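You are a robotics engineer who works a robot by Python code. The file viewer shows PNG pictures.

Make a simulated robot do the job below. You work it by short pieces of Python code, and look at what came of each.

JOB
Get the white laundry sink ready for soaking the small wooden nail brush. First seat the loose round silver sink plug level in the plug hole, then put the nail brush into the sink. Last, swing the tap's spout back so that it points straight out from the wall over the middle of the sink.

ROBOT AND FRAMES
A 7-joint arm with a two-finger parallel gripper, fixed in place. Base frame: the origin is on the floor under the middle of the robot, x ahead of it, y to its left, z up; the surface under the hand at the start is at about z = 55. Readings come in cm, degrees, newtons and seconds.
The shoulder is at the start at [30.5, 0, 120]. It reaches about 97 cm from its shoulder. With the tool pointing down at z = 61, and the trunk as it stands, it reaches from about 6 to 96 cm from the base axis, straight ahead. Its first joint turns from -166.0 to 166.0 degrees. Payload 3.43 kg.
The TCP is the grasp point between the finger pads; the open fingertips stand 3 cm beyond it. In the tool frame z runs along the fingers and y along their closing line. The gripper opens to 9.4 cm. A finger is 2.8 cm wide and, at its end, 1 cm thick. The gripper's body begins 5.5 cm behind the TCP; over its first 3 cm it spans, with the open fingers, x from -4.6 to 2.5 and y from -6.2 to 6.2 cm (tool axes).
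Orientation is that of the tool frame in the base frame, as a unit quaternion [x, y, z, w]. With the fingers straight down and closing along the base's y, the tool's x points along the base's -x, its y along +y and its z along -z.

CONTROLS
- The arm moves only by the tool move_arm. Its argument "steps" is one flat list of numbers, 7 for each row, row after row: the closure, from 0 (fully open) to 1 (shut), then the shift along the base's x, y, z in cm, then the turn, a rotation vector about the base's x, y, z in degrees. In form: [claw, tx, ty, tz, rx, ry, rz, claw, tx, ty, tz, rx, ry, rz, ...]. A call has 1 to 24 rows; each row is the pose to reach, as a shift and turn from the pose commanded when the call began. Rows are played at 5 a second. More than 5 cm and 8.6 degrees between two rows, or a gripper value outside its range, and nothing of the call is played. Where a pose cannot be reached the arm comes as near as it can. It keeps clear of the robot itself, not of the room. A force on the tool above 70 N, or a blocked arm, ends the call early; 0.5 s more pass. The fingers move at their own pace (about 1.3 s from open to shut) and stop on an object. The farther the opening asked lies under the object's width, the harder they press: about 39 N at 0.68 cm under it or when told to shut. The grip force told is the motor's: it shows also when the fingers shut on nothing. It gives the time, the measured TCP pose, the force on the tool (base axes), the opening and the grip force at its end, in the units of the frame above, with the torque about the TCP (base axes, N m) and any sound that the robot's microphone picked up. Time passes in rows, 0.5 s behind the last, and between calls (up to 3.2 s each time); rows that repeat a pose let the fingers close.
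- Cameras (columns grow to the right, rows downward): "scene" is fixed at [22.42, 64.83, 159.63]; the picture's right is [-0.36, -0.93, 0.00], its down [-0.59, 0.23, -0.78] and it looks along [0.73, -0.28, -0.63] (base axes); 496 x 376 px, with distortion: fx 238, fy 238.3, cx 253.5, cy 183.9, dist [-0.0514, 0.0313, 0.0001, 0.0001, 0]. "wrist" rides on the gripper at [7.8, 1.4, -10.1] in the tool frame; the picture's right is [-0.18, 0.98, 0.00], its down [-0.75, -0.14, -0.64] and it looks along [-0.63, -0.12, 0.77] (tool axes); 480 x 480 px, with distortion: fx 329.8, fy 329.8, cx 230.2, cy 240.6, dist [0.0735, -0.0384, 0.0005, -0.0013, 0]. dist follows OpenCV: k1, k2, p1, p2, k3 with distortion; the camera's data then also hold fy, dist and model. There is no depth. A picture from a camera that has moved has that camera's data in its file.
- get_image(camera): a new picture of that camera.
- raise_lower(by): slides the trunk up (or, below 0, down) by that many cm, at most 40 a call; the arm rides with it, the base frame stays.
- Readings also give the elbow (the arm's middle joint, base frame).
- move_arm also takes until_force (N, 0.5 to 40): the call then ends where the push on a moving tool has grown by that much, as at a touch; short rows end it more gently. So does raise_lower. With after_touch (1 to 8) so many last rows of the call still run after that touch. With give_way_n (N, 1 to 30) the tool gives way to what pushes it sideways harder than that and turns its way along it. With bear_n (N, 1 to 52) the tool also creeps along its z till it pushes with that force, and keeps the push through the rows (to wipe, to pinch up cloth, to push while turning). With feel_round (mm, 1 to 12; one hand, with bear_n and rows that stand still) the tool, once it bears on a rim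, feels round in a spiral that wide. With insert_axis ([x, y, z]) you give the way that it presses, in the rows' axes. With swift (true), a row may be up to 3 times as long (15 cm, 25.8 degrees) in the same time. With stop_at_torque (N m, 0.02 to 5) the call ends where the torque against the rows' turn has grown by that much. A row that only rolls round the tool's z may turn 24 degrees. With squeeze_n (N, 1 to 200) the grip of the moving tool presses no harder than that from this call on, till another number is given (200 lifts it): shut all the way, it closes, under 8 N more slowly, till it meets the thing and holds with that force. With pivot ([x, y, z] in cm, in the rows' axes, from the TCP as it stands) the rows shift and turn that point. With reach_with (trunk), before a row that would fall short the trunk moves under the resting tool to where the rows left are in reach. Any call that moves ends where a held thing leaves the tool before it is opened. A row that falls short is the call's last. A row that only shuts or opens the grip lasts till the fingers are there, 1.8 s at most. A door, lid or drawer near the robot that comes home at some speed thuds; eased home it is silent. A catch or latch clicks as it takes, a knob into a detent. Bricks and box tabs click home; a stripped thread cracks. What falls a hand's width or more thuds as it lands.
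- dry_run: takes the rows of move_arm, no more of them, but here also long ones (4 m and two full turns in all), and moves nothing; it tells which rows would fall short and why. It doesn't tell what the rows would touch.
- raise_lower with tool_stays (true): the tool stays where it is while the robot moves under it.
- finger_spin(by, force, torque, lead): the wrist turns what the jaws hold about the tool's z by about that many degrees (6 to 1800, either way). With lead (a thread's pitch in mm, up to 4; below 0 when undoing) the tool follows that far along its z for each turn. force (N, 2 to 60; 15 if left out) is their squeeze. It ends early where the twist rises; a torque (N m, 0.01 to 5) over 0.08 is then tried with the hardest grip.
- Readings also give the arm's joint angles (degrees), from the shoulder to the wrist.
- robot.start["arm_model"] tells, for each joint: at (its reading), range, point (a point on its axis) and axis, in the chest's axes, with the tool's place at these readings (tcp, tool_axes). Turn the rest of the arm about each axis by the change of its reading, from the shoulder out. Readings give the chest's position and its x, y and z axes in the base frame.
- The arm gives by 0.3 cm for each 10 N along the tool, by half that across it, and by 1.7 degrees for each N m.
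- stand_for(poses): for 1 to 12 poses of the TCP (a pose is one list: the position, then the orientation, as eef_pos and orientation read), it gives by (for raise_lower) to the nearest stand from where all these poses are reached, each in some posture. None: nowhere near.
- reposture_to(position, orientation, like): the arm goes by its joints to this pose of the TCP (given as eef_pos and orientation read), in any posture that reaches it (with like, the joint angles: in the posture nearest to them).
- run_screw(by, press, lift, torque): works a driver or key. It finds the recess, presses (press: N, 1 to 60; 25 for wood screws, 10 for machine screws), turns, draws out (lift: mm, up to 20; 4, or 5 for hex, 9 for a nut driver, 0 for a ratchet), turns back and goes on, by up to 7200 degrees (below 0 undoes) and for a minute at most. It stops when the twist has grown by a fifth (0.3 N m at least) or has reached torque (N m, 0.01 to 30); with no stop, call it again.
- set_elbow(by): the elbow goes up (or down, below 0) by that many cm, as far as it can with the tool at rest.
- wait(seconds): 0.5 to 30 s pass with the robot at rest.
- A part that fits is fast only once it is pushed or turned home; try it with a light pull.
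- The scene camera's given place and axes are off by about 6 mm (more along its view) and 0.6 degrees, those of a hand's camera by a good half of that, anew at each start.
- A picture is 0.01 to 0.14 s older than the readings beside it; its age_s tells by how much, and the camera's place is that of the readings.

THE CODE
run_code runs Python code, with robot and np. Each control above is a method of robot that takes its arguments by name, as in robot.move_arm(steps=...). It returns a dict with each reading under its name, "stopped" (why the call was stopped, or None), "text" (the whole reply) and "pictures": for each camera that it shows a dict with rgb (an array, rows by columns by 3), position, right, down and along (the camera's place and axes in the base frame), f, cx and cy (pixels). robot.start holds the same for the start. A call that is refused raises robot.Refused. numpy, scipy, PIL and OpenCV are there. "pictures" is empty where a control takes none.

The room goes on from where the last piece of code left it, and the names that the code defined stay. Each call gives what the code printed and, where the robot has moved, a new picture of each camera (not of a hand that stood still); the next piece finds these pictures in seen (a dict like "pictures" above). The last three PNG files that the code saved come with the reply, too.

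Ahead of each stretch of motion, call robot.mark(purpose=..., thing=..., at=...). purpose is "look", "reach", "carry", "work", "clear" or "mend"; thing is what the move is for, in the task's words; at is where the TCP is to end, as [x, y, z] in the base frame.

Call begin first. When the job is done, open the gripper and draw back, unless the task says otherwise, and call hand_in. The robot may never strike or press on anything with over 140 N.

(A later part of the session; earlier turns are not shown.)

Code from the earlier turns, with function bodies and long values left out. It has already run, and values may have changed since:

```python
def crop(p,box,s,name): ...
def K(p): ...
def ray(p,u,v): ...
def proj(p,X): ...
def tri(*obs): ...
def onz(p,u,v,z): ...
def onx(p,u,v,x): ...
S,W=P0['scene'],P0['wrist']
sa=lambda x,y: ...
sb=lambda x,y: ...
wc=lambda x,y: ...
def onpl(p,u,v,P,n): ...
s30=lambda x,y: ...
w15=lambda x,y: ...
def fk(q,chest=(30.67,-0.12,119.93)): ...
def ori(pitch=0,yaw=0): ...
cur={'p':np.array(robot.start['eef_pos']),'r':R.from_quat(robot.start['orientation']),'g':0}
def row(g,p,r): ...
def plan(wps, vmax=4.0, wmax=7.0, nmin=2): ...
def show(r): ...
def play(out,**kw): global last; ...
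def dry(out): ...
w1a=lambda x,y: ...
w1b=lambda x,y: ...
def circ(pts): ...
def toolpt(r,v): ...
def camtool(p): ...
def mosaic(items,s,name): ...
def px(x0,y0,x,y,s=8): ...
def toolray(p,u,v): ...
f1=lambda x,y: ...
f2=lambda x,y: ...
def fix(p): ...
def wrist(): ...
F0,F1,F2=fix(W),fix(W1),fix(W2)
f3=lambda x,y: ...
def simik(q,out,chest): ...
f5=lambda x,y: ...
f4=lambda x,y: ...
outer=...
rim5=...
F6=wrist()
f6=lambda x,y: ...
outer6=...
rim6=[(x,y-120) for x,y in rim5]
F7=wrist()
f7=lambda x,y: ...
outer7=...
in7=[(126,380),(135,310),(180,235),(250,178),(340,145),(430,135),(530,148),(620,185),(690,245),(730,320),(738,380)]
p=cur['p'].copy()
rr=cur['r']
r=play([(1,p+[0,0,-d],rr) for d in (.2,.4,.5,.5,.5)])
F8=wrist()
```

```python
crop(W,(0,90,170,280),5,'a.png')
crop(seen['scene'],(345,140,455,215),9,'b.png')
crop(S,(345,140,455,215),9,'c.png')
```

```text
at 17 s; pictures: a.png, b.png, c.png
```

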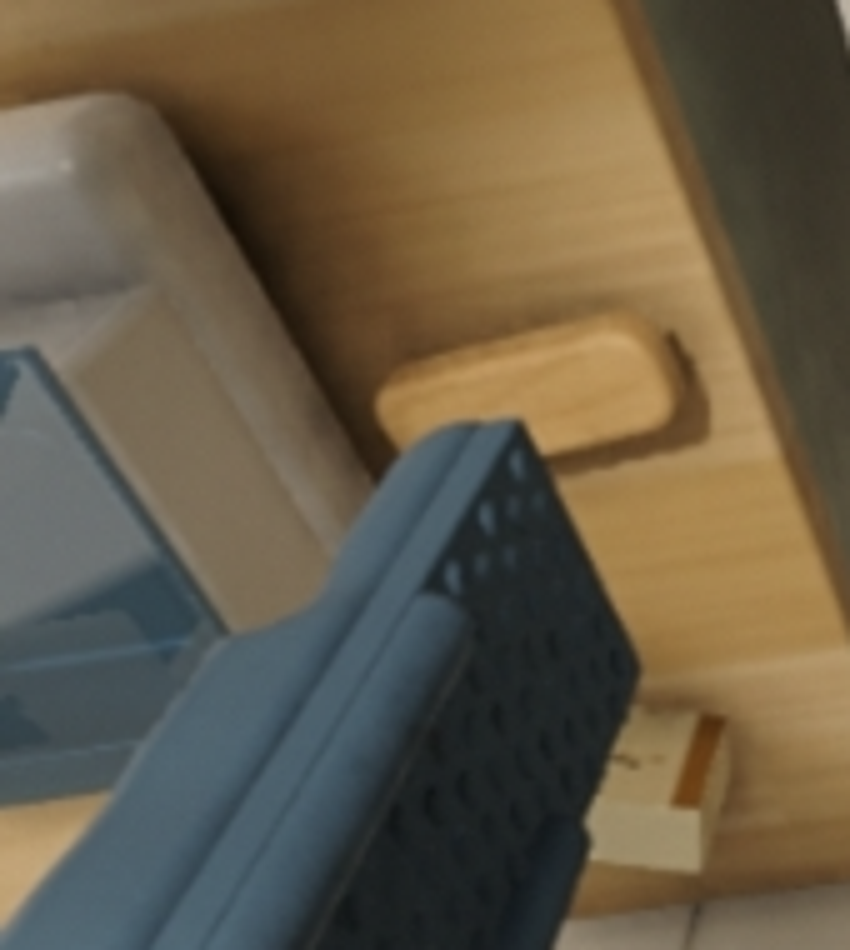

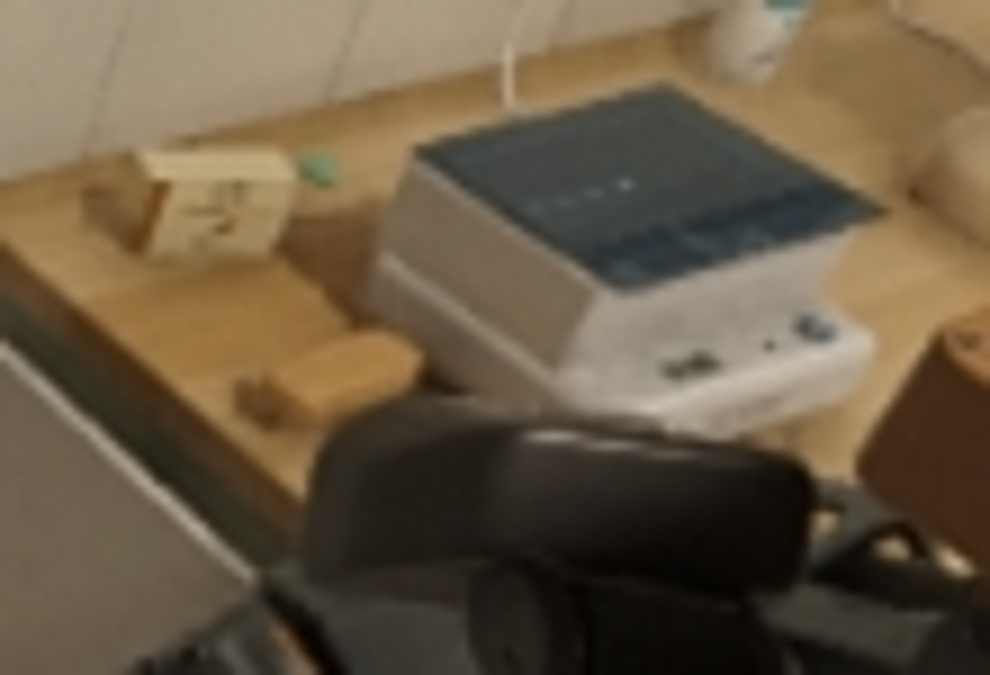

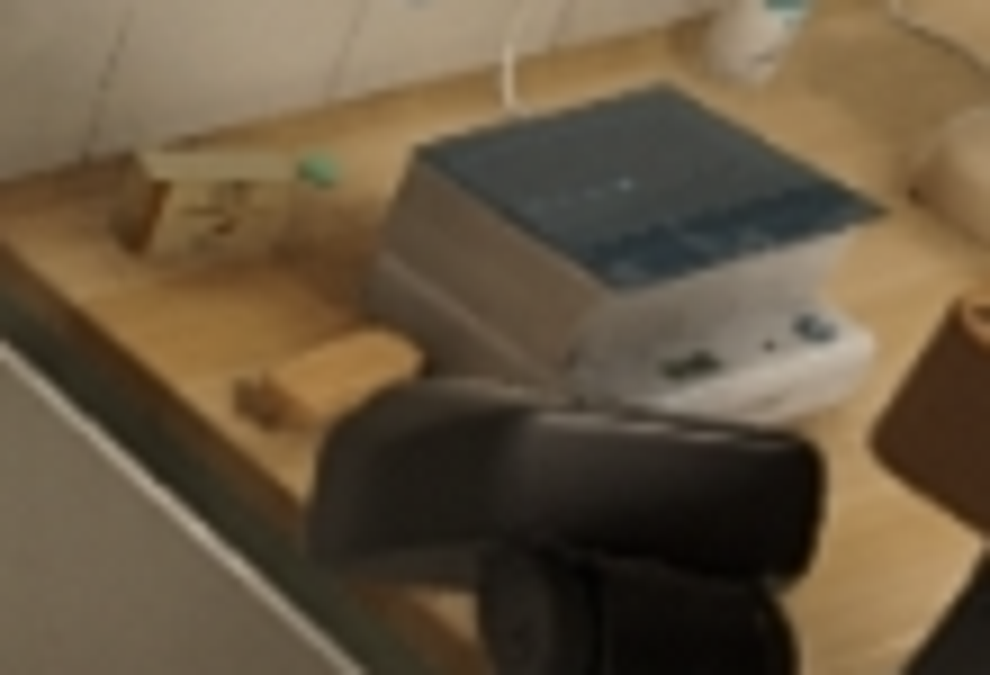

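```python
w0=lambda x,y:(F0,*px(0,90,x,y,5));s9=lambda x,y:(S,*px(345,140,x,y,9))
X,e=tri(w0(33,347),s9(622,293));print('appliance front-left top',X,e,onz(*s9(412,152),X[2]),onz(*s9(888,212),X[2]),onz(*w0(225,635),X[2]))
print('appl base',onz(*w0(160,115),88),onz(*w0(375,485),88))
print('counter edge',onz(*w0(612,0),86),onz(*w0(845,640),86))
for c in [(385,385),(420,370),(600,322),(650,360),(672,410),(640,435),(545,455),(376,405),(400,450)]: print(c,onz(*w0(*c),88.8))
print(tri(w0(665,420),s9(272,378)),tri(w0(385,390),s9(418,355)))
out=plan([(.5,(75.5,14.5,68),ori(20)),(.45,(77,10,84),ori(12,-25)),(.35,(80,-4,98),ori(4,-62)),(.25,(83.5,-23,99),ori(0,-90)),(.25,(83.7,-26,89.5),ori(0,-90))],vmax=4.5,wmax=8);dry(out)
for (q,pts),o in zip(simik(r['joint angles'],out,r['chest position']),out): print(o[1],q.round(),pts[3],pts[5])
```

```text
appliance front-left top [ 76.73 -34.54  96.65] [0.22, 0.22] [ 90.66 -34.97  96.65] [ 76.79 -54.59  96.65] [ 86.38 -34.58  96.65]
appl base [ 74.   -33.23  88.  ] [ 86.54 -33.21  88.  ]
counter edge [ 73.69 -19.8   86.  ] [ 97.05 -20.22  86.  ]
(385, 385) [ 82.78 -30.59  88.8 ]
(420, 370) [ 82.49 -29.25  88.8 ]
(600, 322) [ 81.93 -22.98  88.8 ]
(650, 360) [ 83.43 -21.94  88.8 ]
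(672, 410) [ 85.23 -21.92  88.8 ]
(640, 435) [ 85.91 -23.29  88.8 ]
(545, 455) [ 86.07 -26.67  88.8 ]
(376, 405) [ 83.39 -31.22  88.8 ]
(400, 450) [ 85.06 -31.25  88.8 ]
(array([ 85.15, -22.5 ,  88.65]), [0.46, 0.46]) (array([ 82.47, -30.17,  89.73]), [0.1, 0.1])
21 every row is in reach
[76.12 14.99 60.23] [  29.   63. -126.   94.   33.  -60.   94.] [ 62.27 -14.36  99.08] [69.2  14.98 79.53]
[75.79 14.88 62.91] [  31.   65. -126.   99.   34.  -63.   95.] [ 62.67 -15.41 100.52] [68.84 14.87 82.2 ]
[75.52 14.59 66.9 ] [  32.   69. -124.  105.   36.  -66.   95.] [ 63.21 -16.83 102.78] [68.52 14.59 86.17]
[75.57 14.13 70.89] [  33.   71. -121.  109.   41.  -70.   98.] [ 63.56 -17.93 104.71] [69.04 14.53 90.32]
[75.88 13.25 74.97] [  35.   74. -117.  112.   47.  -75.  100.] [ 63.72 -19.09 106.65] [70.06 14.16 94.61]
[76.32 12.05 78.95] [  37.   76. -112.  115.   53.  -79.  103.] [ 63.68 -20.33 108.6 ] [71.28 13.39 98.77]
[76.81 10.64 82.59] [  38.   79. -108.  116.   59.  -82.  105.] [ 63.46 -21.54 110.41] [ 72.58  12.32 102.58]
[77.26  9.03 85.88] [  41.   80. -104.  117.   64.  -85.  109.] [ 62.95 -22.88 111.92] [ 73.75  10.87 105.99]
[77.77  6.89 89.31] [  43.   82. -100.  117.   70.  -88.  112.] [ 62.04 -24.57 113.54] [ 74.88   8.75 109.52]
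[78.33  4.3  92.62] [ 46.  84. -96. 117.  75. -90. 114.] [ 60.83 -26.37 115.14] [ 76.05   6.1  112.91]
[78.92  1.38 95.43] [ 50.  86. -93. 116.  79. -92. 116.] [ 59.4  -28.12 116.48] [ 77.26   3.05 115.79]
[79.55 -1.73 97.36] [ 53.  87. -90. 114.  82. -93. 118.] [ 57.86 -29.7  117.34] [ 78.47  -0.27 117.78]
[80.19 -4.97 98.11] [ 56.  87. -89. 112.  84. -94. 119.] [ 56.28 -31.1  117.54] [ 79.58  -3.77 118.56]
[81.02 -9.1  98.44] [ 59.  87. -89. 109.  85. -94. 119.] [ 54.33 -32.63 117.58] [ 80.59  -8.14 118.91]
[ 81.95 -13.8   98.7 ] [ 63.  87. -88. 104.  86. -94. 117.] [ 52.44 -33.94 117.6 ] [ 81.67 -13.09 119.19]
[ 82.78 -18.29  98.89] [ 65.  87. -87.  99.  86. -93. 116.] [ 51.01 -34.82 117.62] [ 82.64 -17.86 119.38]
[ 83.36 -21.81  98.99] [ 66.  87. -87.  95.  87. -93. 116.] [ 50.14 -35.32 117.58] [ 83.32 -21.66 119.49]
[ 83.56 -23.82  98.47] [ 67.  86. -87.  93.  87. -93. 115.] [ 49.65 -35.58 117.26] [ 83.56 -23.82 118.97]
[ 83.66 -25.25  94.75] [ 68.  84. -90.  91.  84. -91. 113.] [ 49.25 -35.61 115.29] [ 83.66 -25.25 115.25]
[ 83.7  -25.85  91.27] [ 68.  81. -92.  89.  82. -88. 112.] [ 49.1  -35.42 113.44] [ 83.69 -25.85 111.77]
[ 83.7 -26.   89.5] [ 68.  80. -93.  88.  80. -87. 111.] [ 49.07 -35.26 112.5 ] [ 83.7 -26.  110. ]
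at 17 s; pictures: scene, wrist
```

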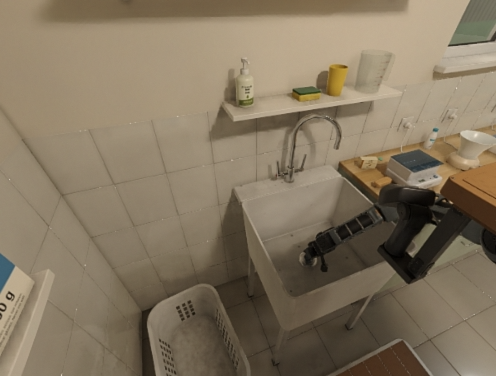

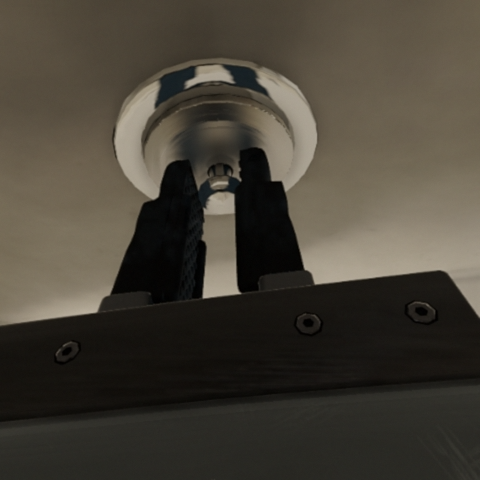

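```python
robot.mark(purpose='clear',thing='sink plug',at=[75.3,14.6,66.5])
p=cur['p']+[0,0,.4];rr=cur['r']
pre=[(1,p,rr),(.6,p,rr),(.5,p,rr)]
sv=dict(cur);cur.update(p=p,g=.5);out=pre+plan([(.5,(75.3,14.6,66.5),ori(20))],vmax=2.5);cur.update(sv)
r=play(out)
F9=wrist();print(F9['tp']);S9=robot.get_image(camera='scene')['pictures']['scene']
crop(F9,(125,0,325,140),5,'a.png')
crop(S9,(288,239,328,279),20,'b.png')
```

```text
t: 20.1
eef_pos: [75.21, 14.67, 66.58]
orientation: [0.0, 0.985, 0.0, 0.175]
ft_force: [-0.8, 0.4, -0.8]
wrist_torque: [-0.01, 0.0, -0.01]
grip_width: 4.65
finger_force: 0.0
joint angles: [32.5, 68.2, -124.5, 105.3, 34.8, -66.4, 96.1]
elbow: [63.08, -16.62, 102.71]
joints allow a turn about the tool's z of: [140.0, -300.0]
trunk travel left (down, up): [-31.0, 18.0]
chest position: [30.69, 0.03, 119.5]
chest axes: [[1.0, 0.0, -0.0016], [0.0, 1.0, -0.0001], [0.0016, 0.0001, 1.0]]
[75.24 14.46 66.46]
at 20 s; pictures: scene, wrist, a.png, b.png
```

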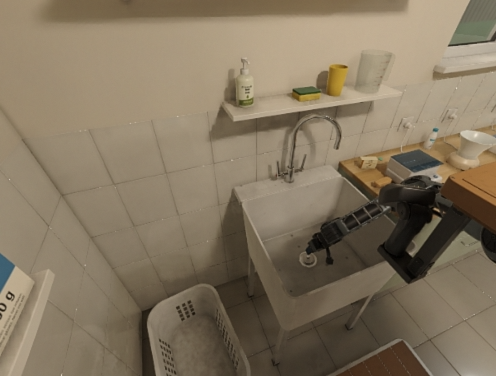

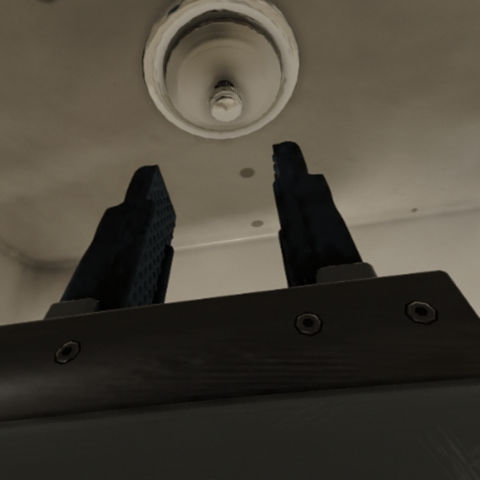

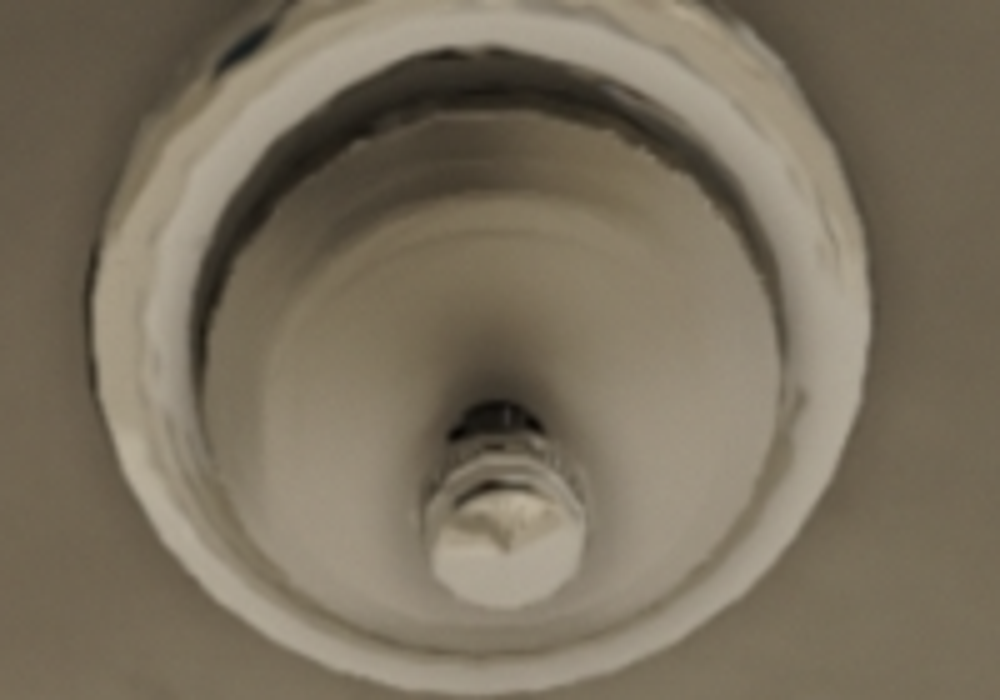

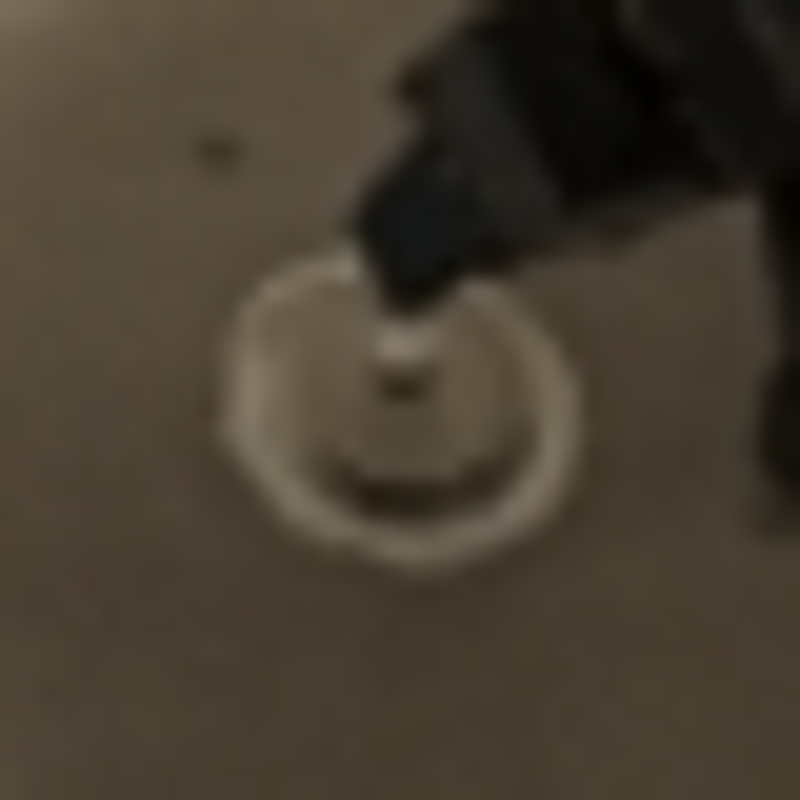

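```python
f9=lambda x,y:(F9,*px(125,0,x,y,5));f8=lambda x,y:(F8,*px(110,50,x,y,4))
outer9=[(85,320),(100,220),(140,120),(200,50),(770,50),(830,135),(865,230),(872,330),(855,430),(800,530),(730,605),(640,660),(540,690),(430,692),(320,662),(220,600),(150,520),(100,420)]
top9=[(205,370),(230,275),(285,195),(370,135),(470,110),(560,118),(650,152),(720,212),(765,290),(780,380),(765,460),(715,550),(650,610),(570,643),(480,652),(390,635),(300,590),(235,510),(208,440)]
top8=[(141,385),(200,295),(270,245),(350,213),(440,206),(530,213),(610,238),(690,297),(728,360),(733,430),(715,490),(165,535),(143,460)]
for z in (54.8,55,55.2,55.4,55.6,55.8,56):
    print(z,'outer',circ([onz(*f9(*c),z) for c in outer9]),circ([onz(*f8(*c),z) for c in outer7])[:2],'plug',circ([onz(*f9(*c),z) for c in top9]),circ([onz(*f8(*c),z) for c in top8]))
print('stem',tri(f9(497,440),f8(441,490)),'spots',tri((F9,247,172.5),(F0,*wc(641,148)[1:])),tri((F9,257,223.5),(F0,*wc(642,218)[1:])))
print('knob top far edge',tri(f9(503,610),f8(445,657)))
```

```text
54.8 outer (array([77.28, 14.78]), np.float64(4.63), np.float64(0.015)) (array([77.36, 14.83]), np.float64(4.72)) plug (array([77.7, 14.8]), np.float64(3.49), np.float64(0.022)) (array([77.92, 14.85]), np.float64(3.62), np.float64(0.039))
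55 outer (array([77.15, 14.79]), np.float64(4.58), np.float64(0.015)) (array([77.15, 14.86]), np.float64(4.63)) plug (array([77.56, 14.82]), np.float64(3.46), np.float64(0.022)) (array([77.71, 14.88]), np.float64(3.55), np.float64(0.038))
55.2 outer (array([77.01, 14.81]), np.float64(4.53), np.float64(0.015)) (array([76.95, 14.89]), np.float64(4.55)) plug (array([77.42, 14.84]), np.float64(3.42), np.float64(0.022)) (array([77.5 , 14.91]), np.float64(3.49), np.float64(0.038))
55.4 outer (array([76.88, 14.83]), np.float64(4.48), np.float64(0.014)) (array([76.75, 14.93]), np.float64(4.47)) plug (array([77.28, 14.85]), np.float64(3.38), np.float64(0.021)) (array([77.29, 14.94]), np.float64(3.43), np.float64(0.037))
55.6 outer (array([76.75, 14.84]), np.float64(4.43), np.float64(0.014)) (array([76.55, 14.96]), np.float64(4.39)) plug (array([77.14, 14.87]), np.float64(3.34), np.float64(0.021)) (array([77.08, 14.98]), np.float64(3.36), np.float64(0.036))
55.8 outer (array([76.61, 14.86]), np.float64(4.38), np.float64(0.014)) (array([76.35, 14.99]), np.float64(4.3)) plug (array([77.01, 14.88]), np.float64(3.31), np.float64(0.021)) (array([76.87, 15.01]), np.float64(3.3), np.float64(0.036))
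56 outer (array([76.48, 14.88]), np.float64(4.33), np.float64(0.014)) (array([76.15, 15.03]), np.float64(4.22)) plug (array([76.87, 14.9 ]), np.float64(3.27), np.float64(0.021)) (array([76.66, 15.04]), np.float64(3.24), np.float64(0.035))
stem (array([77.13, 14.93, 55.92]), [0.04, 0.04]) spots (array([85.67, 15.06, 54.9 ]), [0.14, 0.14]) (array([93.44, 15.09, 55.  ]), [0.11, 0.11])
knob top far edge (array([78.21, 14.69, 57.45]), [0.03, 0.03])
at 20 s; pictures: none, as the robot has not moved
```

```python
robot.mark(purpose='reach',thing='nail brush',at=[84,-26.2,89.7])
out=plan([(.45,(76.8,10.5,84),ori(12,-25)),(.35,(79.5,-4,98),ori(4,-60)),(.3,(83,-20,99),ori(0,-84)),(.28,(83.9,-25.3,96.5),ori(0,-86))],vmax=4.2,wmax=8);dry(out)
r=play(out)
F10=wrist();print(F10['tp'])
crop(F10,(110,40,350,280),4,'a.png')
```

```text
17 every row is in reach
t: 24.6
eef_pos: [83.97, -25.34, 96.56]
orientation: [0.682, 0.731, 0.0, 0.003]
ft_force: [-0.6, 0.1, 0.4]
wrist_torque: [0.0, 0.0, 0.0]
grip_width: 6.68
finger_force: 0.0
joint angles: [67.6, 85.0, -87.7, 90.9, 84.6, -92.2, 109.1]
elbow: [49.51, -35.88, 115.95]
joints allow a turn about the tool's z of: [60.0, -280.0]
trunk travel left (down, up): [-31.0, 18.0]
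chest position: [30.62, 0.04, 119.42]
chest axes: [[1.0, 0.0, -0.0015], [0.0, 1.0, 0.0006], [0.0015, -0.0006, 1.0]]
[ 84.06 -25.11  96.45]
at 25 s; pictures: scene, wrist, a.png
```

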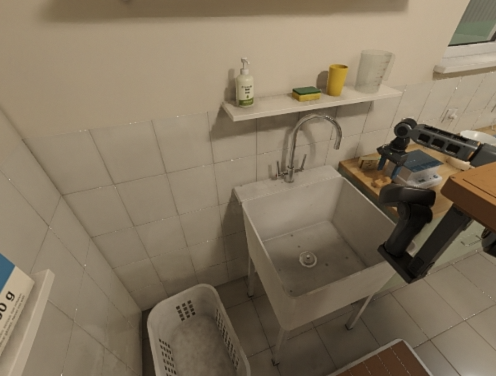

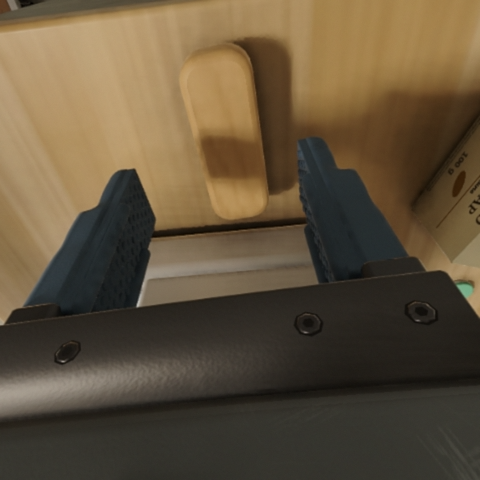

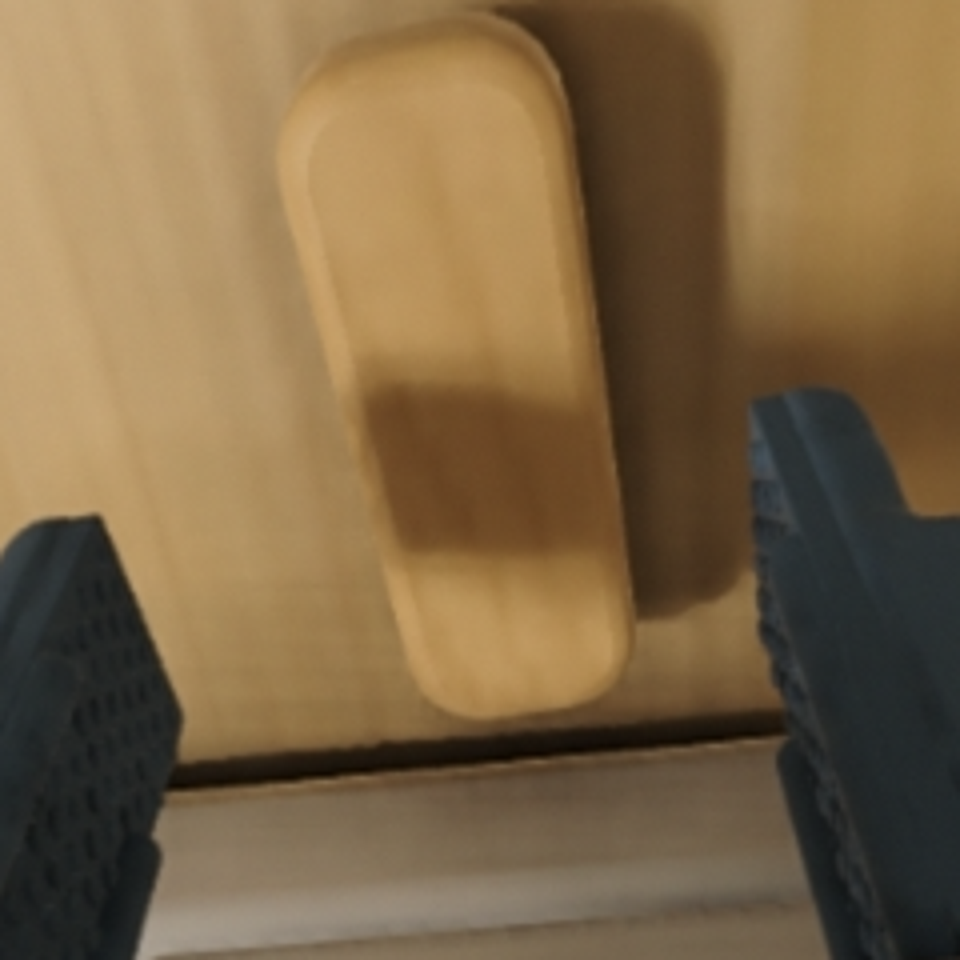

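```python
f10=lambda x,y:(F10,*px(110,40,x,y,4))
for z in (88,88.5,89,89.5):
    a,b,c,d=[onz(*f10(*c),z) for c in [(283,200),(405,650),(573,130),(632,600)]]
    e,f=[onz(*f10(*c),z) for c in [(405,26),(525,714)]]
    ang=np.degrees(np.arctan2(*((a-b+c-d)[[1,0]])))
    print(z,(a+b+c+d)/4,(e+f)/2,'len',np.linalg.norm(e-f).round(2),'w',(c+d-a-b)[0]/2,'ang',ang,'F0',(onz(*w0(510,340),z)+onz(*w0(545,455),z))/2,(onz(*w0(385,430),z)+onz(*w0(680,375),z))/2)
for z in (85.5,86,86.5): print('edge',z,onz(F10,100,17,z),onz(*w0(720,300),z))
```

```text
88 [ 84.39 -25.85  88.  ] [ 84.36 -25.98  88.  ] len 10.4 w 3.8115323023627354 ang 93.99510791192408 F0 [ 84.39 -26.74  88.  ] [ 84.54 -26.69  88.  ]
88.5 [ 84.42 -25.63  88.5 ] [ 84.39 -25.75  88.5 ] len 10.11 w 3.7084240881693162 ang 93.9951079119241 F0 [ 84.17 -26.49  88.5 ] [ 84.32 -26.44  88.5 ]
89 [ 84.44 -25.4   89.  ] [ 84.41 -25.52  89.  ] len 9.83 w 3.605315873975897 ang 93.99510791192411 F0 [ 83.95 -26.23  89.  ] [ 84.1  -26.18  89.  ]
89.5 [ 84.47 -25.18  89.5 ] [ 84.44 -25.3   89.5 ] len 9.55 w 3.502207659782478 ang 93.99510791192412 F0 [ 83.73 -25.98  89.5 ] [ 83.88 -25.93  89.5 ]
edge 85.5 [ 78.45 -19.32  85.5 ] [ 83.21 -20.2   85.5 ]
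edge 86 [ 78.62 -19.28  86.  ] [ 83.01 -20.02  86.  ]
edge 86.5 [ 78.78 -19.24  86.5 ] [ 82.81 -19.84  86.5 ]
at 25 s; pictures: none, as the robot has not moved
```

```python
gp=(84.35,-25.8,89.75)
out=plan([(.36,gp,ori(0,-86))],vmax=2)+[(1,gp,ori(0,-86))]
r=play(out,squeeze_n=18)
F11=wrist();print(F11['tp'])
crop(robot.get_image(camera='scene')['pictures']['scene'],(345,125,455,215),9,'a.png')
```

```text
t: 28.0
eef_pos: [84.44, -25.7, 89.86]
orientation: [0.681, 0.732, -0.003, -0.001]
ft_force: [-0.4, 0.0, 0.5]
wrist_torque: [-0.03, 0.01, 0.03]
grip_width: 3.56
finger_force: 15.3
joint angles: [66.9, 80.4, -91.8, 87.8, 80.2, -88.1, 107.3]
elbow: [49.87, -35.04, 112.5]
joints allow a turn about the tool's z of: [70.0, -280.0]
trunk travel left (down, up): [-31.0, 18.0]
chest position: [30.74, -0.18, 119.3]
chest axes: [[1.0, 0.0, -0.0015], [0.0, 1.0, 0.0006], [0.0015, -0.0006, 1.0]]
[ 84.37 -25.55  89.83]
at 28 s; pictures: scene, wrist, a.png
```

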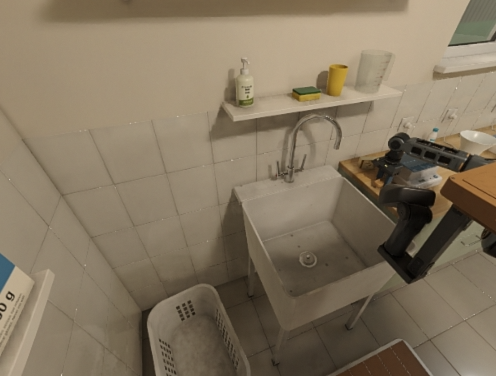

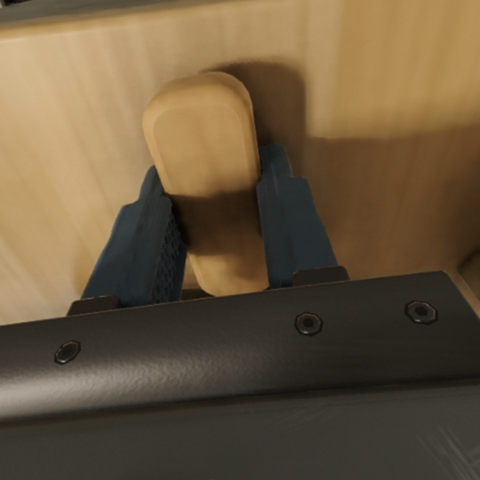

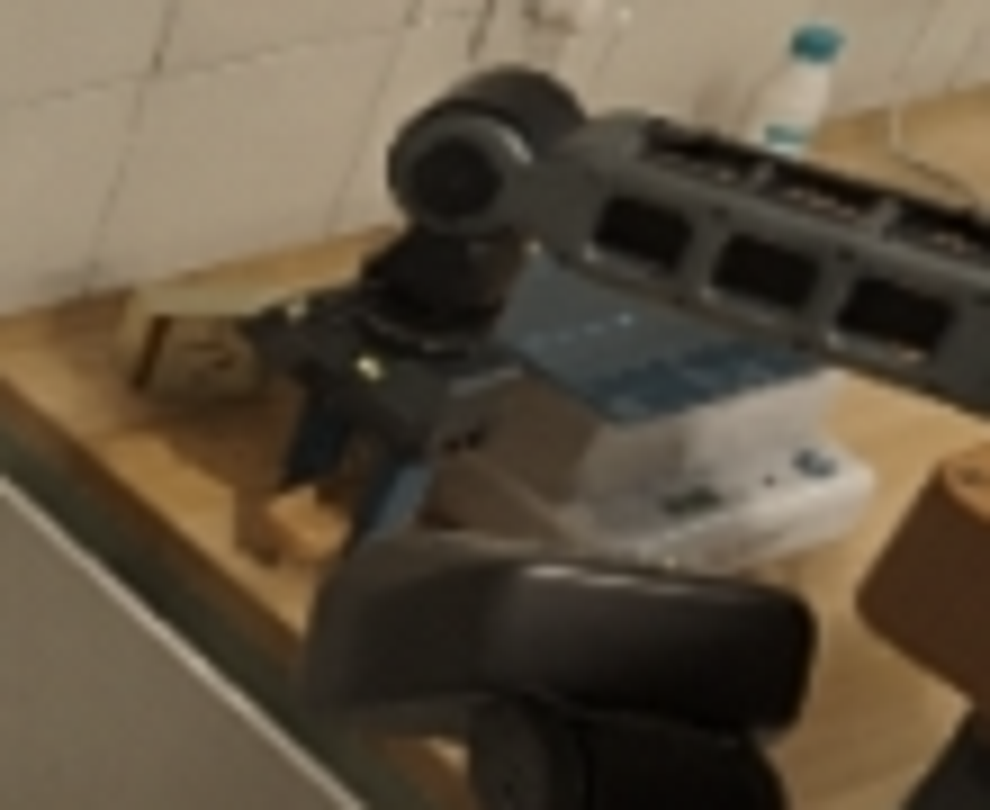

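```python
def seg(a,b,n=40): return np.linspace(a,b,n)
RIM=np.vstack([seg((51,-13,86),(97,-13,86)),seg((51,-13,86),(51,42,86)),seg((51,42,86),(97,42,86)),seg((97,-13,86),(97,42,86))])
def spout(ang,T=np.array([103.9,14.5])):
    u=np.array([-np.cos(np.radians(ang)),-np.sin(np.radians(ang))]);pr=[(0,z) for z in np.linspace(86,111.5,10)]+[(9.5-9.5*np.cos(t),111.5+9.5*np.sin(t)) for t in np.linspace(0,np.pi,20)]+[(19,z) for z in np.linspace(111.5,106.4,4)]
    return np.array([[*(T+u*a),z] for a,z in pr])
from scipy.spatial.distance import cdist
def check(out,ang=59):
    res=simik(last['joint angles'],out,last['chest position'])
    dr=[cdist(np.vstack([seg(p[1],p[3]),seg(p[3],p[5])]),RIM).min() for q,p in res]
    dh=[cdist(seg(p[5],p[7]),RIM).min() for q,p in res]
    ds=[cdist(np.vstack([seg(p[3],p[5]),seg(p[5],p[7])]),spout(ang)).min() for q,p in res]
    print('arm-rim %.1f hand-rim %.1f spout %.1f'%(min(dr),min(dh),min(ds)),res[-1][0].round(),res[-1][1][3])
for tgt,yw in [((66.5,15),-80),((67,20),-70),((85,24),-60)]:
    out=plan([(1,(83.8,-24.5,95.5),ori(0,-86)),(1,(79,-12,98),ori(0,-85)),(1,(75,4,92),ori(0,-82)),(1,(tgt[0]+.3,tgt[1]-1,75),ori(0,yw)),(1,(*tgt,60),ori(0,yw))],vmax=4);dry(out);check(out)
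```

```text
21 every row is in reach
arm-rim 6.1 hand-rim 12.0 spout 17.1 [  38.   54. -121.  100.   47.  -72.  159.] [ 57.5  -16.93  94.31]
22 every row is in reach
arm-rim 8.2 hand-rim 12.0 spout 17.2 [  29.   55. -118.   95.   50.  -71.  153.] [ 60.13 -12.32  94.62]
22 every row is in reach
arm-rim 11.9 hand-rim 11.7 spout 17.5 [   7.   58. -101.   55.   68.  -64.  116.] [64.55 -0.2  97.45]
at 28 s; pictures: scene, wrist
```

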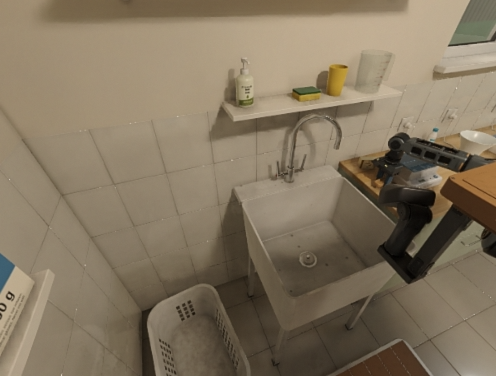

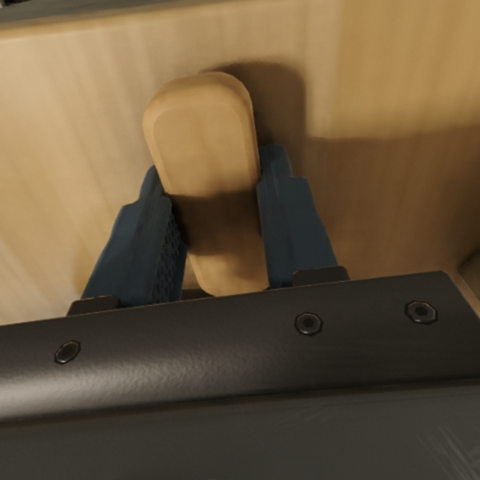

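```python
robot.mark(purpose='carry',thing='nail brush',at=[84,24.5,58.8])
out=plan([(1,(83.8,-24.3,95.5),ori(0,-86)),(1,(80,-12,98),ori(0,-80)),(1,(80,6,93),ori(0,-68)),(1,(83,21.5,76),ori(0,-52)),(1,(84,24.5,60.2),ori(0,-45))],vmax=4);dry(out);check(out)
r=play(out)
if not r['stopped']:
    r=play([(1,(84,24.5,z),ori(0,-45)) for z in (59.8,59.4,59.1,58.85,58.6,58.4,58.2)],until_force=3)
```

```text
22 every row is in reach
arm-rim 13.2 hand-rim 12.1 spout 14.2 [   7.   58. -103.   57.   68.  -64.  104.] [64.68 -0.61 97.65]
t: 33.5
eef_pos: [83.92, 24.32, 60.28]
orientation: [0.384, 0.923, -0.003, 0.001]
ft_force: [0.0, 0.1, -1.2]
wrist_torque: [0.01, -0.05, 0.02]
grip_width: 3.54
finger_force: 19.1
joint angles: [7.9, 58.7, -102.9, 58.6, 67.3, -64.4, 104.8]
elbow: [64.62, -0.82, 98.11]
joints allow a turn about the tool's z of: [70.0, -280.0]
trunk travel left (down, up): [-31.0, 18.0]
chest position: [30.64, 0.04, 119.3]
chest axes: [[1.0, 0.0, -0.0017], [0.0, 1.0, -0.0004], [0.0017, 0.0004, 1.0]]
t: 35.2
eef_pos: [84.03, 24.55, 58.85]
orientation: [0.384, 0.923, -0.003, 0.001]
ft_force: [0.5, 0.1, 0.3]
wrist_torque: [-0.02, -0.01, 0.03]
grip_width: 3.54
finger_force: 19.1
joint angles: [6.4, 57.4, -102.1, 55.3, 67.2, -63.2, 103.2]
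elbow: [64.14, 0.14, 97.27]
joints allow a turn about the tool's z of: [70.0, -270.0]
trunk travel left (down, up): [-31.0, 18.0]
chest position: [30.64, 0.05, 119.3]
chest axes: [[1.0, 0.0, -0.0017], [0.0, 1.0, -0.0005], [0.0017, 0.0005, 1.0]]
stopped in row 6: the force on the tool changed by as much as was asked; the commanded pose now lies on the row's line, as far along as the tool got
at 35 s; pictures: scene, wrist
```

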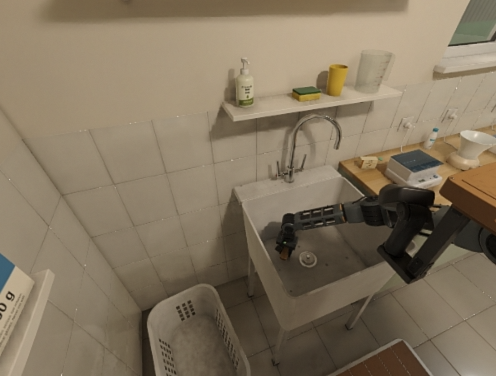

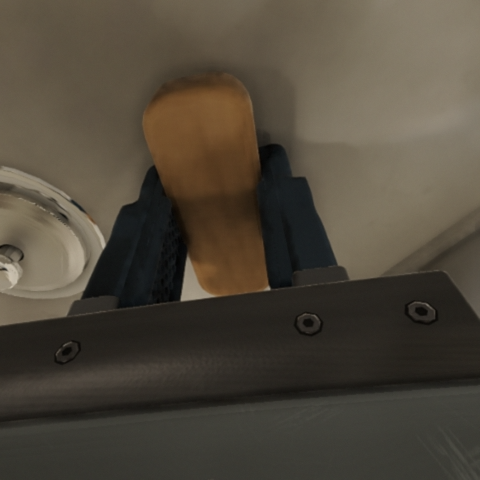

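```python
crop(F2,(35,160,145,320),6,'a.png')
crop(F1,(90,150,190,270),8,'b.png')
T=np.array([104.0,14.7])
def sp(ang,rad=19,z=110): return np.array([*(T+rad*np.array([-np.cos(np.radians(ang)),-np.sin(np.radians(ang))])),z])
def handpts(g,p,r):
    w=9.4*(1-g)/2
    L=[(x,s*(w+t),z) for x in(-1.4,1.4) for s in(-1,1) for t in(0,1.5) for z in(3,0,-3)]+[(x,y,z) for x in(-4.6,2.5) for y in(-6.2,0,6.2) for z in(-5.5,-8.5)]+[(9.8,1.4,-9)]
    return p+r.apply(L)
o=ori(60,59);gp=sp(59)-o.apply([0,0,1]);pg=gp-o.apply([0,0,7]);print(gp,pg)
out=plan([(.4,(83.8,24,67),ori(0,-43)),(.4,(81.5,13,86),ori(20,-5)),(.42,(83,-3,105),ori(47,42)),(.45,pg,o)],vmax=4.3,wmax=8);dry(out);check(out)
print(min(cdist(handpts(*x),spout(59)).min() for x in out),min(cdist(handpts(*x),RIM).min() for x in out))
full=out+[(1,sp(a)-ori(60,a).apply([0,0,1]),ori(60,a)) for a in np.linspace(59,0,8)]
for (q,pts),x in zip(simik(last['joint angles'],full,last['chest position']),full): print(x[1],q.round(),pts[3],pts[5])
dry(full[1::2])
```

```text
[ 93.77  -2.33 110.5 ] [ 90.65  -7.52 114.  ]
19 every row is in reach
arm-rim 13.3 hand-rim 13.3 spout 6.9 [ 69.  88. -81.  97. 125. -49. -42.] [ 48.59 -36.09 118.8 ]
4.147229140796459 8.512693256462802
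[84.01 24.53 60.33] [   7.   58. -102.   57.   67.  -65.  104.] [64.57 -0.47 97.65] [84.02 24.63 80.83]
[83.94 24.37 63.25] [  10.   61. -103.   64.   67.  -67.  105.] [65.3  -2.26 98.96] [83.95 24.43 83.75]
[83.78 23.95 67.35] [  13.   64. -103.   71.   68.  -71.  107.] [ 66.16  -4.52 100.92] [83.67 24.   87.85]
[83.43 22.9  71.19] [  17.   68. -105.   81.   65.  -73.  106.] [ 66.91  -7.01 103.33] [82.05 23.4  91.64]
[82.89 21.04 74.89] [  21.   72. -106.   90.   63.  -75.  105.] [ 67.27  -9.93 105.91] [80.19 21.84 95.19]
[82.3  18.67 78.44] [  25.   76. -107.   98.   61.  -76.  102.] [ 67.2  -13.04 108.65] [78.27 19.61 98.52]
[81.79 16.1  81.84] [  29.   80. -108.  106.   60.  -76.   98.] [ 66.69 -16.13 111.51] [ 76.45  17.01 101.61]
[81.52 13.64 85.1 ] [  34.   85. -108.  112.   58.  -75.   93.] [ 65.81 -18.98 114.42] [ 74.89  14.33 104.49]
[81.52 11.37 88.2 ] [  39.   88. -108.  118.   56.  -72.   88.] [ 64.13 -22.23 116.89] [ 73.59  11.03 107.1 ]
[81.59  8.92 91.1 ] [  45.   91. -107.  122.   55.  -67.   81.] [ 61.64 -25.72 119.03] [ 72.53   7.15 109.4 ]
[81.73  6.38 93.88] [  51.   94. -106.  125.   55.  -60.   72.] [ 58.58 -28.98 121.02] [ 71.75   3.06 111.47]
[81.94  3.82 96.58] [  58.   96. -104.  127.   56.  -52.   63.] [ 55.17 -31.77 122.99] [ 71.28  -1.12 113.38]
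[82.21  1.36 99.27] [  63.   99. -103.  127.   61.  -43.   51.] [ 51.78 -33.83 125.19] [ 71.13  -5.26 115.2 ]
[ 82.56  -0.92 102.02] [  68.  103. -103.  125.   70.  -33.   37.] [ 48.78 -34.99 127.93] [ 71.31  -9.22 117.01]
[ 82.98  -2.92 104.87] [  71.  107. -103.  123.   87.  -24.   15.] [ 46.39 -35.41 130.59] [ 71.83 -12.89 118.89]
[ 84.39  -4.64 107.85] [ 74. 101. -97. 117. 107. -28. -12.] [ 44.84 -36.99 126.96] [ 73.67 -16.49 120.69]
[ 87.27  -6.17 110.9 ] [ 73.  93. -88. 108. 118. -39. -29.] [ 45.84 -37.27 121.84] [ 77.22 -19.78 122.48]
[ 89.52  -7.09 112.96] [ 71.  90. -84. 101. 123. -46. -38.] [ 47.57 -36.59 119.59] [ 80.06 -21.8  123.66]
[ 90.65  -7.52 114.  ] [ 69.  88. -81.  97. 125. -49. -42.] [ 48.59 -36.09 118.8 ] [ 81.51 -22.75 124.25]
[ 93.77  -2.33 110.5 ] [ 62.  87. -85.  96. 121. -43. -40.] [ 52.67 -33.71 117.81] [ 84.63 -17.55 120.75]
[ 91.38  -0.64 110.5 ] [ 66.  95. -93. 107. 112. -28. -21.] [ 50.65 -34.82 122.94] [ 80.11 -14.37 120.75]
[ 89.27   1.37 110.5 ] [  57.  126. -120.  116.  103.    8.   12.] [ 51.51 -26.52 141.5 ] [ 76.11 -10.55 120.75]
[ 87.48   3.67 110.5 ] [  43.  140. -137.  124.  135.   25.   -3.] [ 52.72 -17.11 148.54] [ 72.71  -6.19 120.75]
[ 86.04   6.21 110.5 ] [  31.  146. -146.  130.  157.   33.  -10.] [ 53.2  -10.94 151.04] [ 69.99  -1.38 120.75]
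[ 84.99   8.94 110.5 ] [  19.  149. -151.  133.  177.   39.  -16.] [ 53.5   -5.88 152.17] [ 68.     3.78 120.75]
[ 84.35  11.79 110.5 ] [   8.  150. -154.  133.  197.   44.  -20.] [ 53.75  -1.46 152.5 ] [ 66.79   9.18 120.75]
[ 84.13  14.7  110.5 ] [  -2.  149. -156.  131.  215.   48.  -25.] [ 54.09   2.43 152.21] [ 66.38  14.69 120.75]
13 every row is in reach
at 35 s; pictures: scene, wrist, a.png, b.png
```

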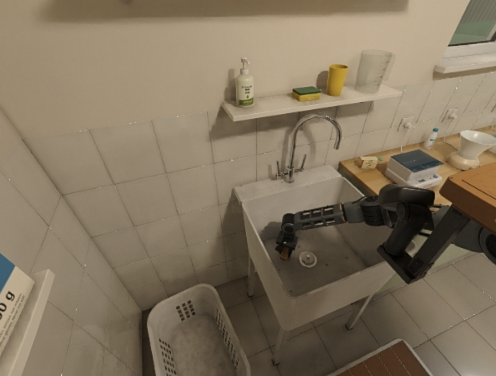

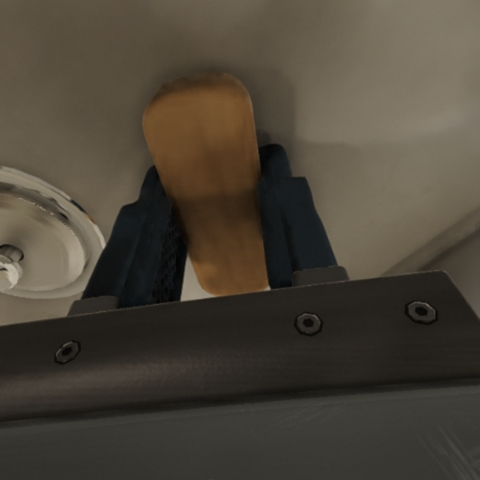

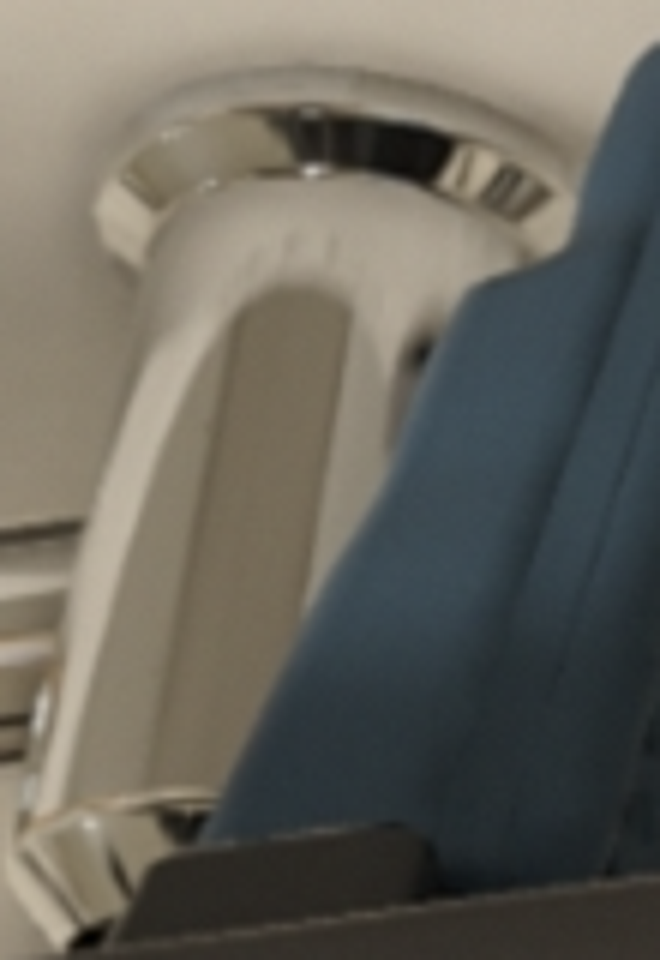

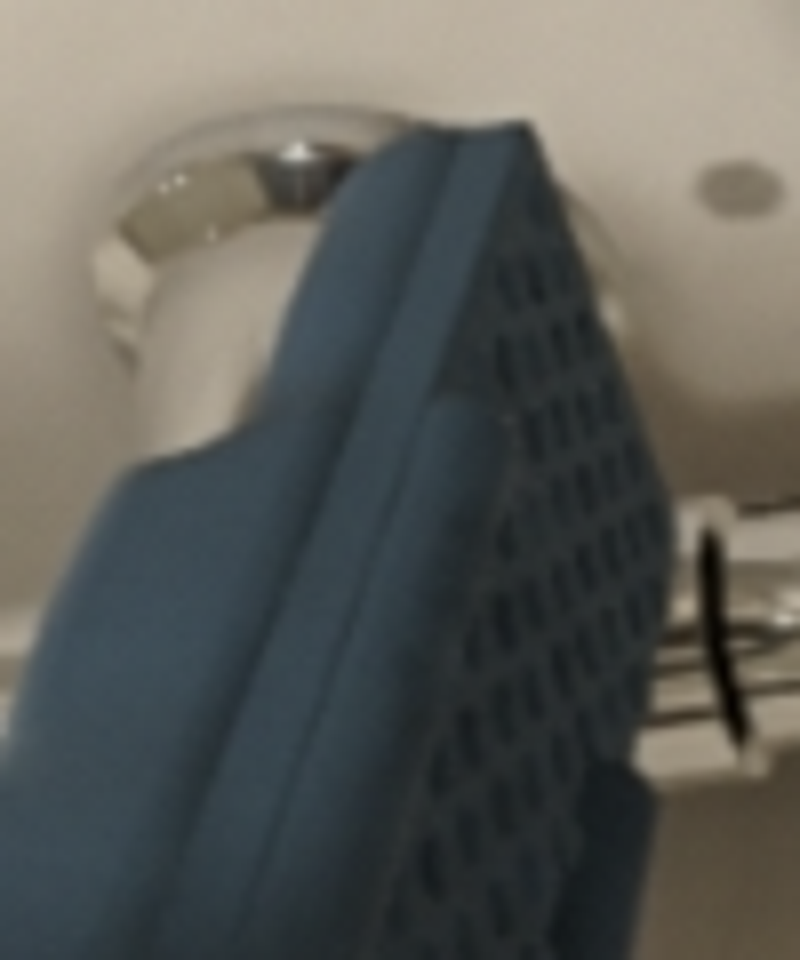

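```python
print(circ([onz(F1,*px(90,150,x,y,8),86) for x,y in [(92,250),(125,175),(200,125),(300,103),(400,115),(570,190),(615,265),(100,320)]]))
print(circ([onz(F2,*px(35,160,x,y,6),86) for x,y in [(95,185),(130,125),(220,80),(320,65),(420,82),(510,125),(570,180)]]))
print('lever',tri((F1,*w1b(88,433)[1:]),(F0,*wc(648,483)[1:])),onx(F1,*w1b(88,433)[1:],104),onx(F1,*w1b(425,383)[1:],104))
print('tip',tri(sb(818,490),(F0,*wc(547,540)[1:])))
print('shelf right',onz(seen['scene'],399,92,127.7))
for pt,y0,y1 in [(45,59,0),(45,40,-19),(45,40,0),(40,40,0),(50,35,-24)]:
    o=ori(pt,y0);gp=sp(59,z=109.5)-o.apply([0,0,1]);pg=gp-o.apply([0,0,7])
    out=plan([(.4,(83.8,24,67),ori(0,-43)),(.4,(81.5,14,86),ori(15,-12)),(.42,(83,0,106),ori(pt*.8,y0*.7)),(.45,pg,o)],vmax=4.3,wmax=8)
    full=out+[(1,sp(59*(1-t),z=109.5)-ori(pt,y0+(y1-y0)*t).apply([0,0,1]),ori(pt,y0+(y1-y0)*t)) for t in np.linspace(0,1,8)]
    res=simik(last['joint angles'],full,last['chest position']);print(pt,y0,y1,min(cdist(handpts(*x),spout(59)).min() for x in out))
    for q,pts in [res[i] for i in (-9,-8,-5,-1)]: print('  ',q.round(),pts[3],pts[5])
```

```text
(array([104.21,  14.75]), np.float64(2.73), np.float64(0.063))
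(array([104.15,  14.71]), np.float64(2.53), np.float64(0.066))
lever (array([103.91,   8.09,  91.09]), [0.15, 0.15]) [104.     7.89  90.85] [104.    21.25  90.83]
tip (array([ 93.66,  -1.7 , 106.69]), [0.23, 0.23])
shelf right [ 94.61 -29.3  127.7 ]
45 59 0 2.8239718947174057
   [ 63.  92. -77.  94. 114. -63. -30.] [ 52.25 -33.96 121.56] [ 83.84 -18.87 129.65]
   [ 58.  89. -82.  93. 109. -58. -28.] [ 55.31 -31.86 119.43] [ 86.39 -14.63 124.7 ]
   [ 61. 101. -90. 119.  76. -45.  35.] [ 53.32 -32.41 127.15] [ 75.56  -4.29 124.7 ]
   [ 37. 104. -91. 125.  56. -81.  94.] [ 63.89 -20.43 129.41] [ 69.8   14.7  124.71]
45 40 -19 3.3796526194943532
   [ 67.  97. -81. 107.  98. -51.   2.] [ 49.65 -35.09 125.12] [ 78.78 -14.55 129.65]
   [ 60.  94. -87. 103.  92. -47.   4.] [ 53.8  -32.81 122.85] [ 82.57 -11.37 124.7 ]
   [ 57. 101. -89. 123.  60. -60.  64.] [ 55.53 -30.73 127.2 ] [ 73.5    0.29 124.7 ]
   [ 29. 104. -92. 120.  59. -97. 109.] [ 66.42 -15.77 129.11] [ 70.63  19.65 124.71]
45 40 0 3.3796526194943532
   [ 67.  97. -81. 107.  98. -51.   2.] [ 49.65 -35.09 125.12] [ 78.78 -14.55 129.65]
   [ 60.  94. -87. 103.  92. -47.   4.] [ 53.8  -32.81 122.85] [ 82.57 -11.37 124.7 ]
   [ 59. 100. -89. 122.  65. -54.  53.] [ 54.44 -31.72 126.6 ] [ 74.19  -1.76 124.7 ]
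   [ 37. 103. -90. 125.  55. -83.  93.] [ 64.08 -20.58 128.43] [ 69.8   14.7  124.71]
40 40 0 3.1043089576338665
   [ 64.  98. -80. 104.  99. -58.   2.] [ 51.33 -34.02 125.69] [ 80.19 -13.37 131.33]
   [ 58.  95. -85. 101.  93. -54.   4.] [ 54.95 -31.93 123.13] [ 83.63 -10.48 125.97]
   [ 57. 101. -88. 119.  72. -57.  49.] [ 55.25 -30.89 127.43] [ 75.47  -1.22 125.97]
   [ 37. 105. -90. 122.  63. -80.  91.] [ 63.8  -20.22 130.13] [ 71.18  14.7  125.97]
50 35 -24 3.7747414186800374
   [ 70.  99. -85. 113.  91. -42.  13.] [ 47.75 -35.84 126.38] [ 76.34 -14.12 127.82]
   [ 62.  97. -90. 107.  84. -39.  16.] [ 52.64 -33.44 124.11] [ 80.73 -11.04 123.32]
   [ 56.  98. -89. 126.  50. -65.  73.] [ 55.99 -30.75 125.39] [ 71.97   1.37 123.32]
   [  27.  100.  -91.  120.   53. -106.  112.] [ 67.65 -14.34 126.33] [ 69.95  21.4  123.32]
at 35 s; pictures: none, as the robot has not moved
```

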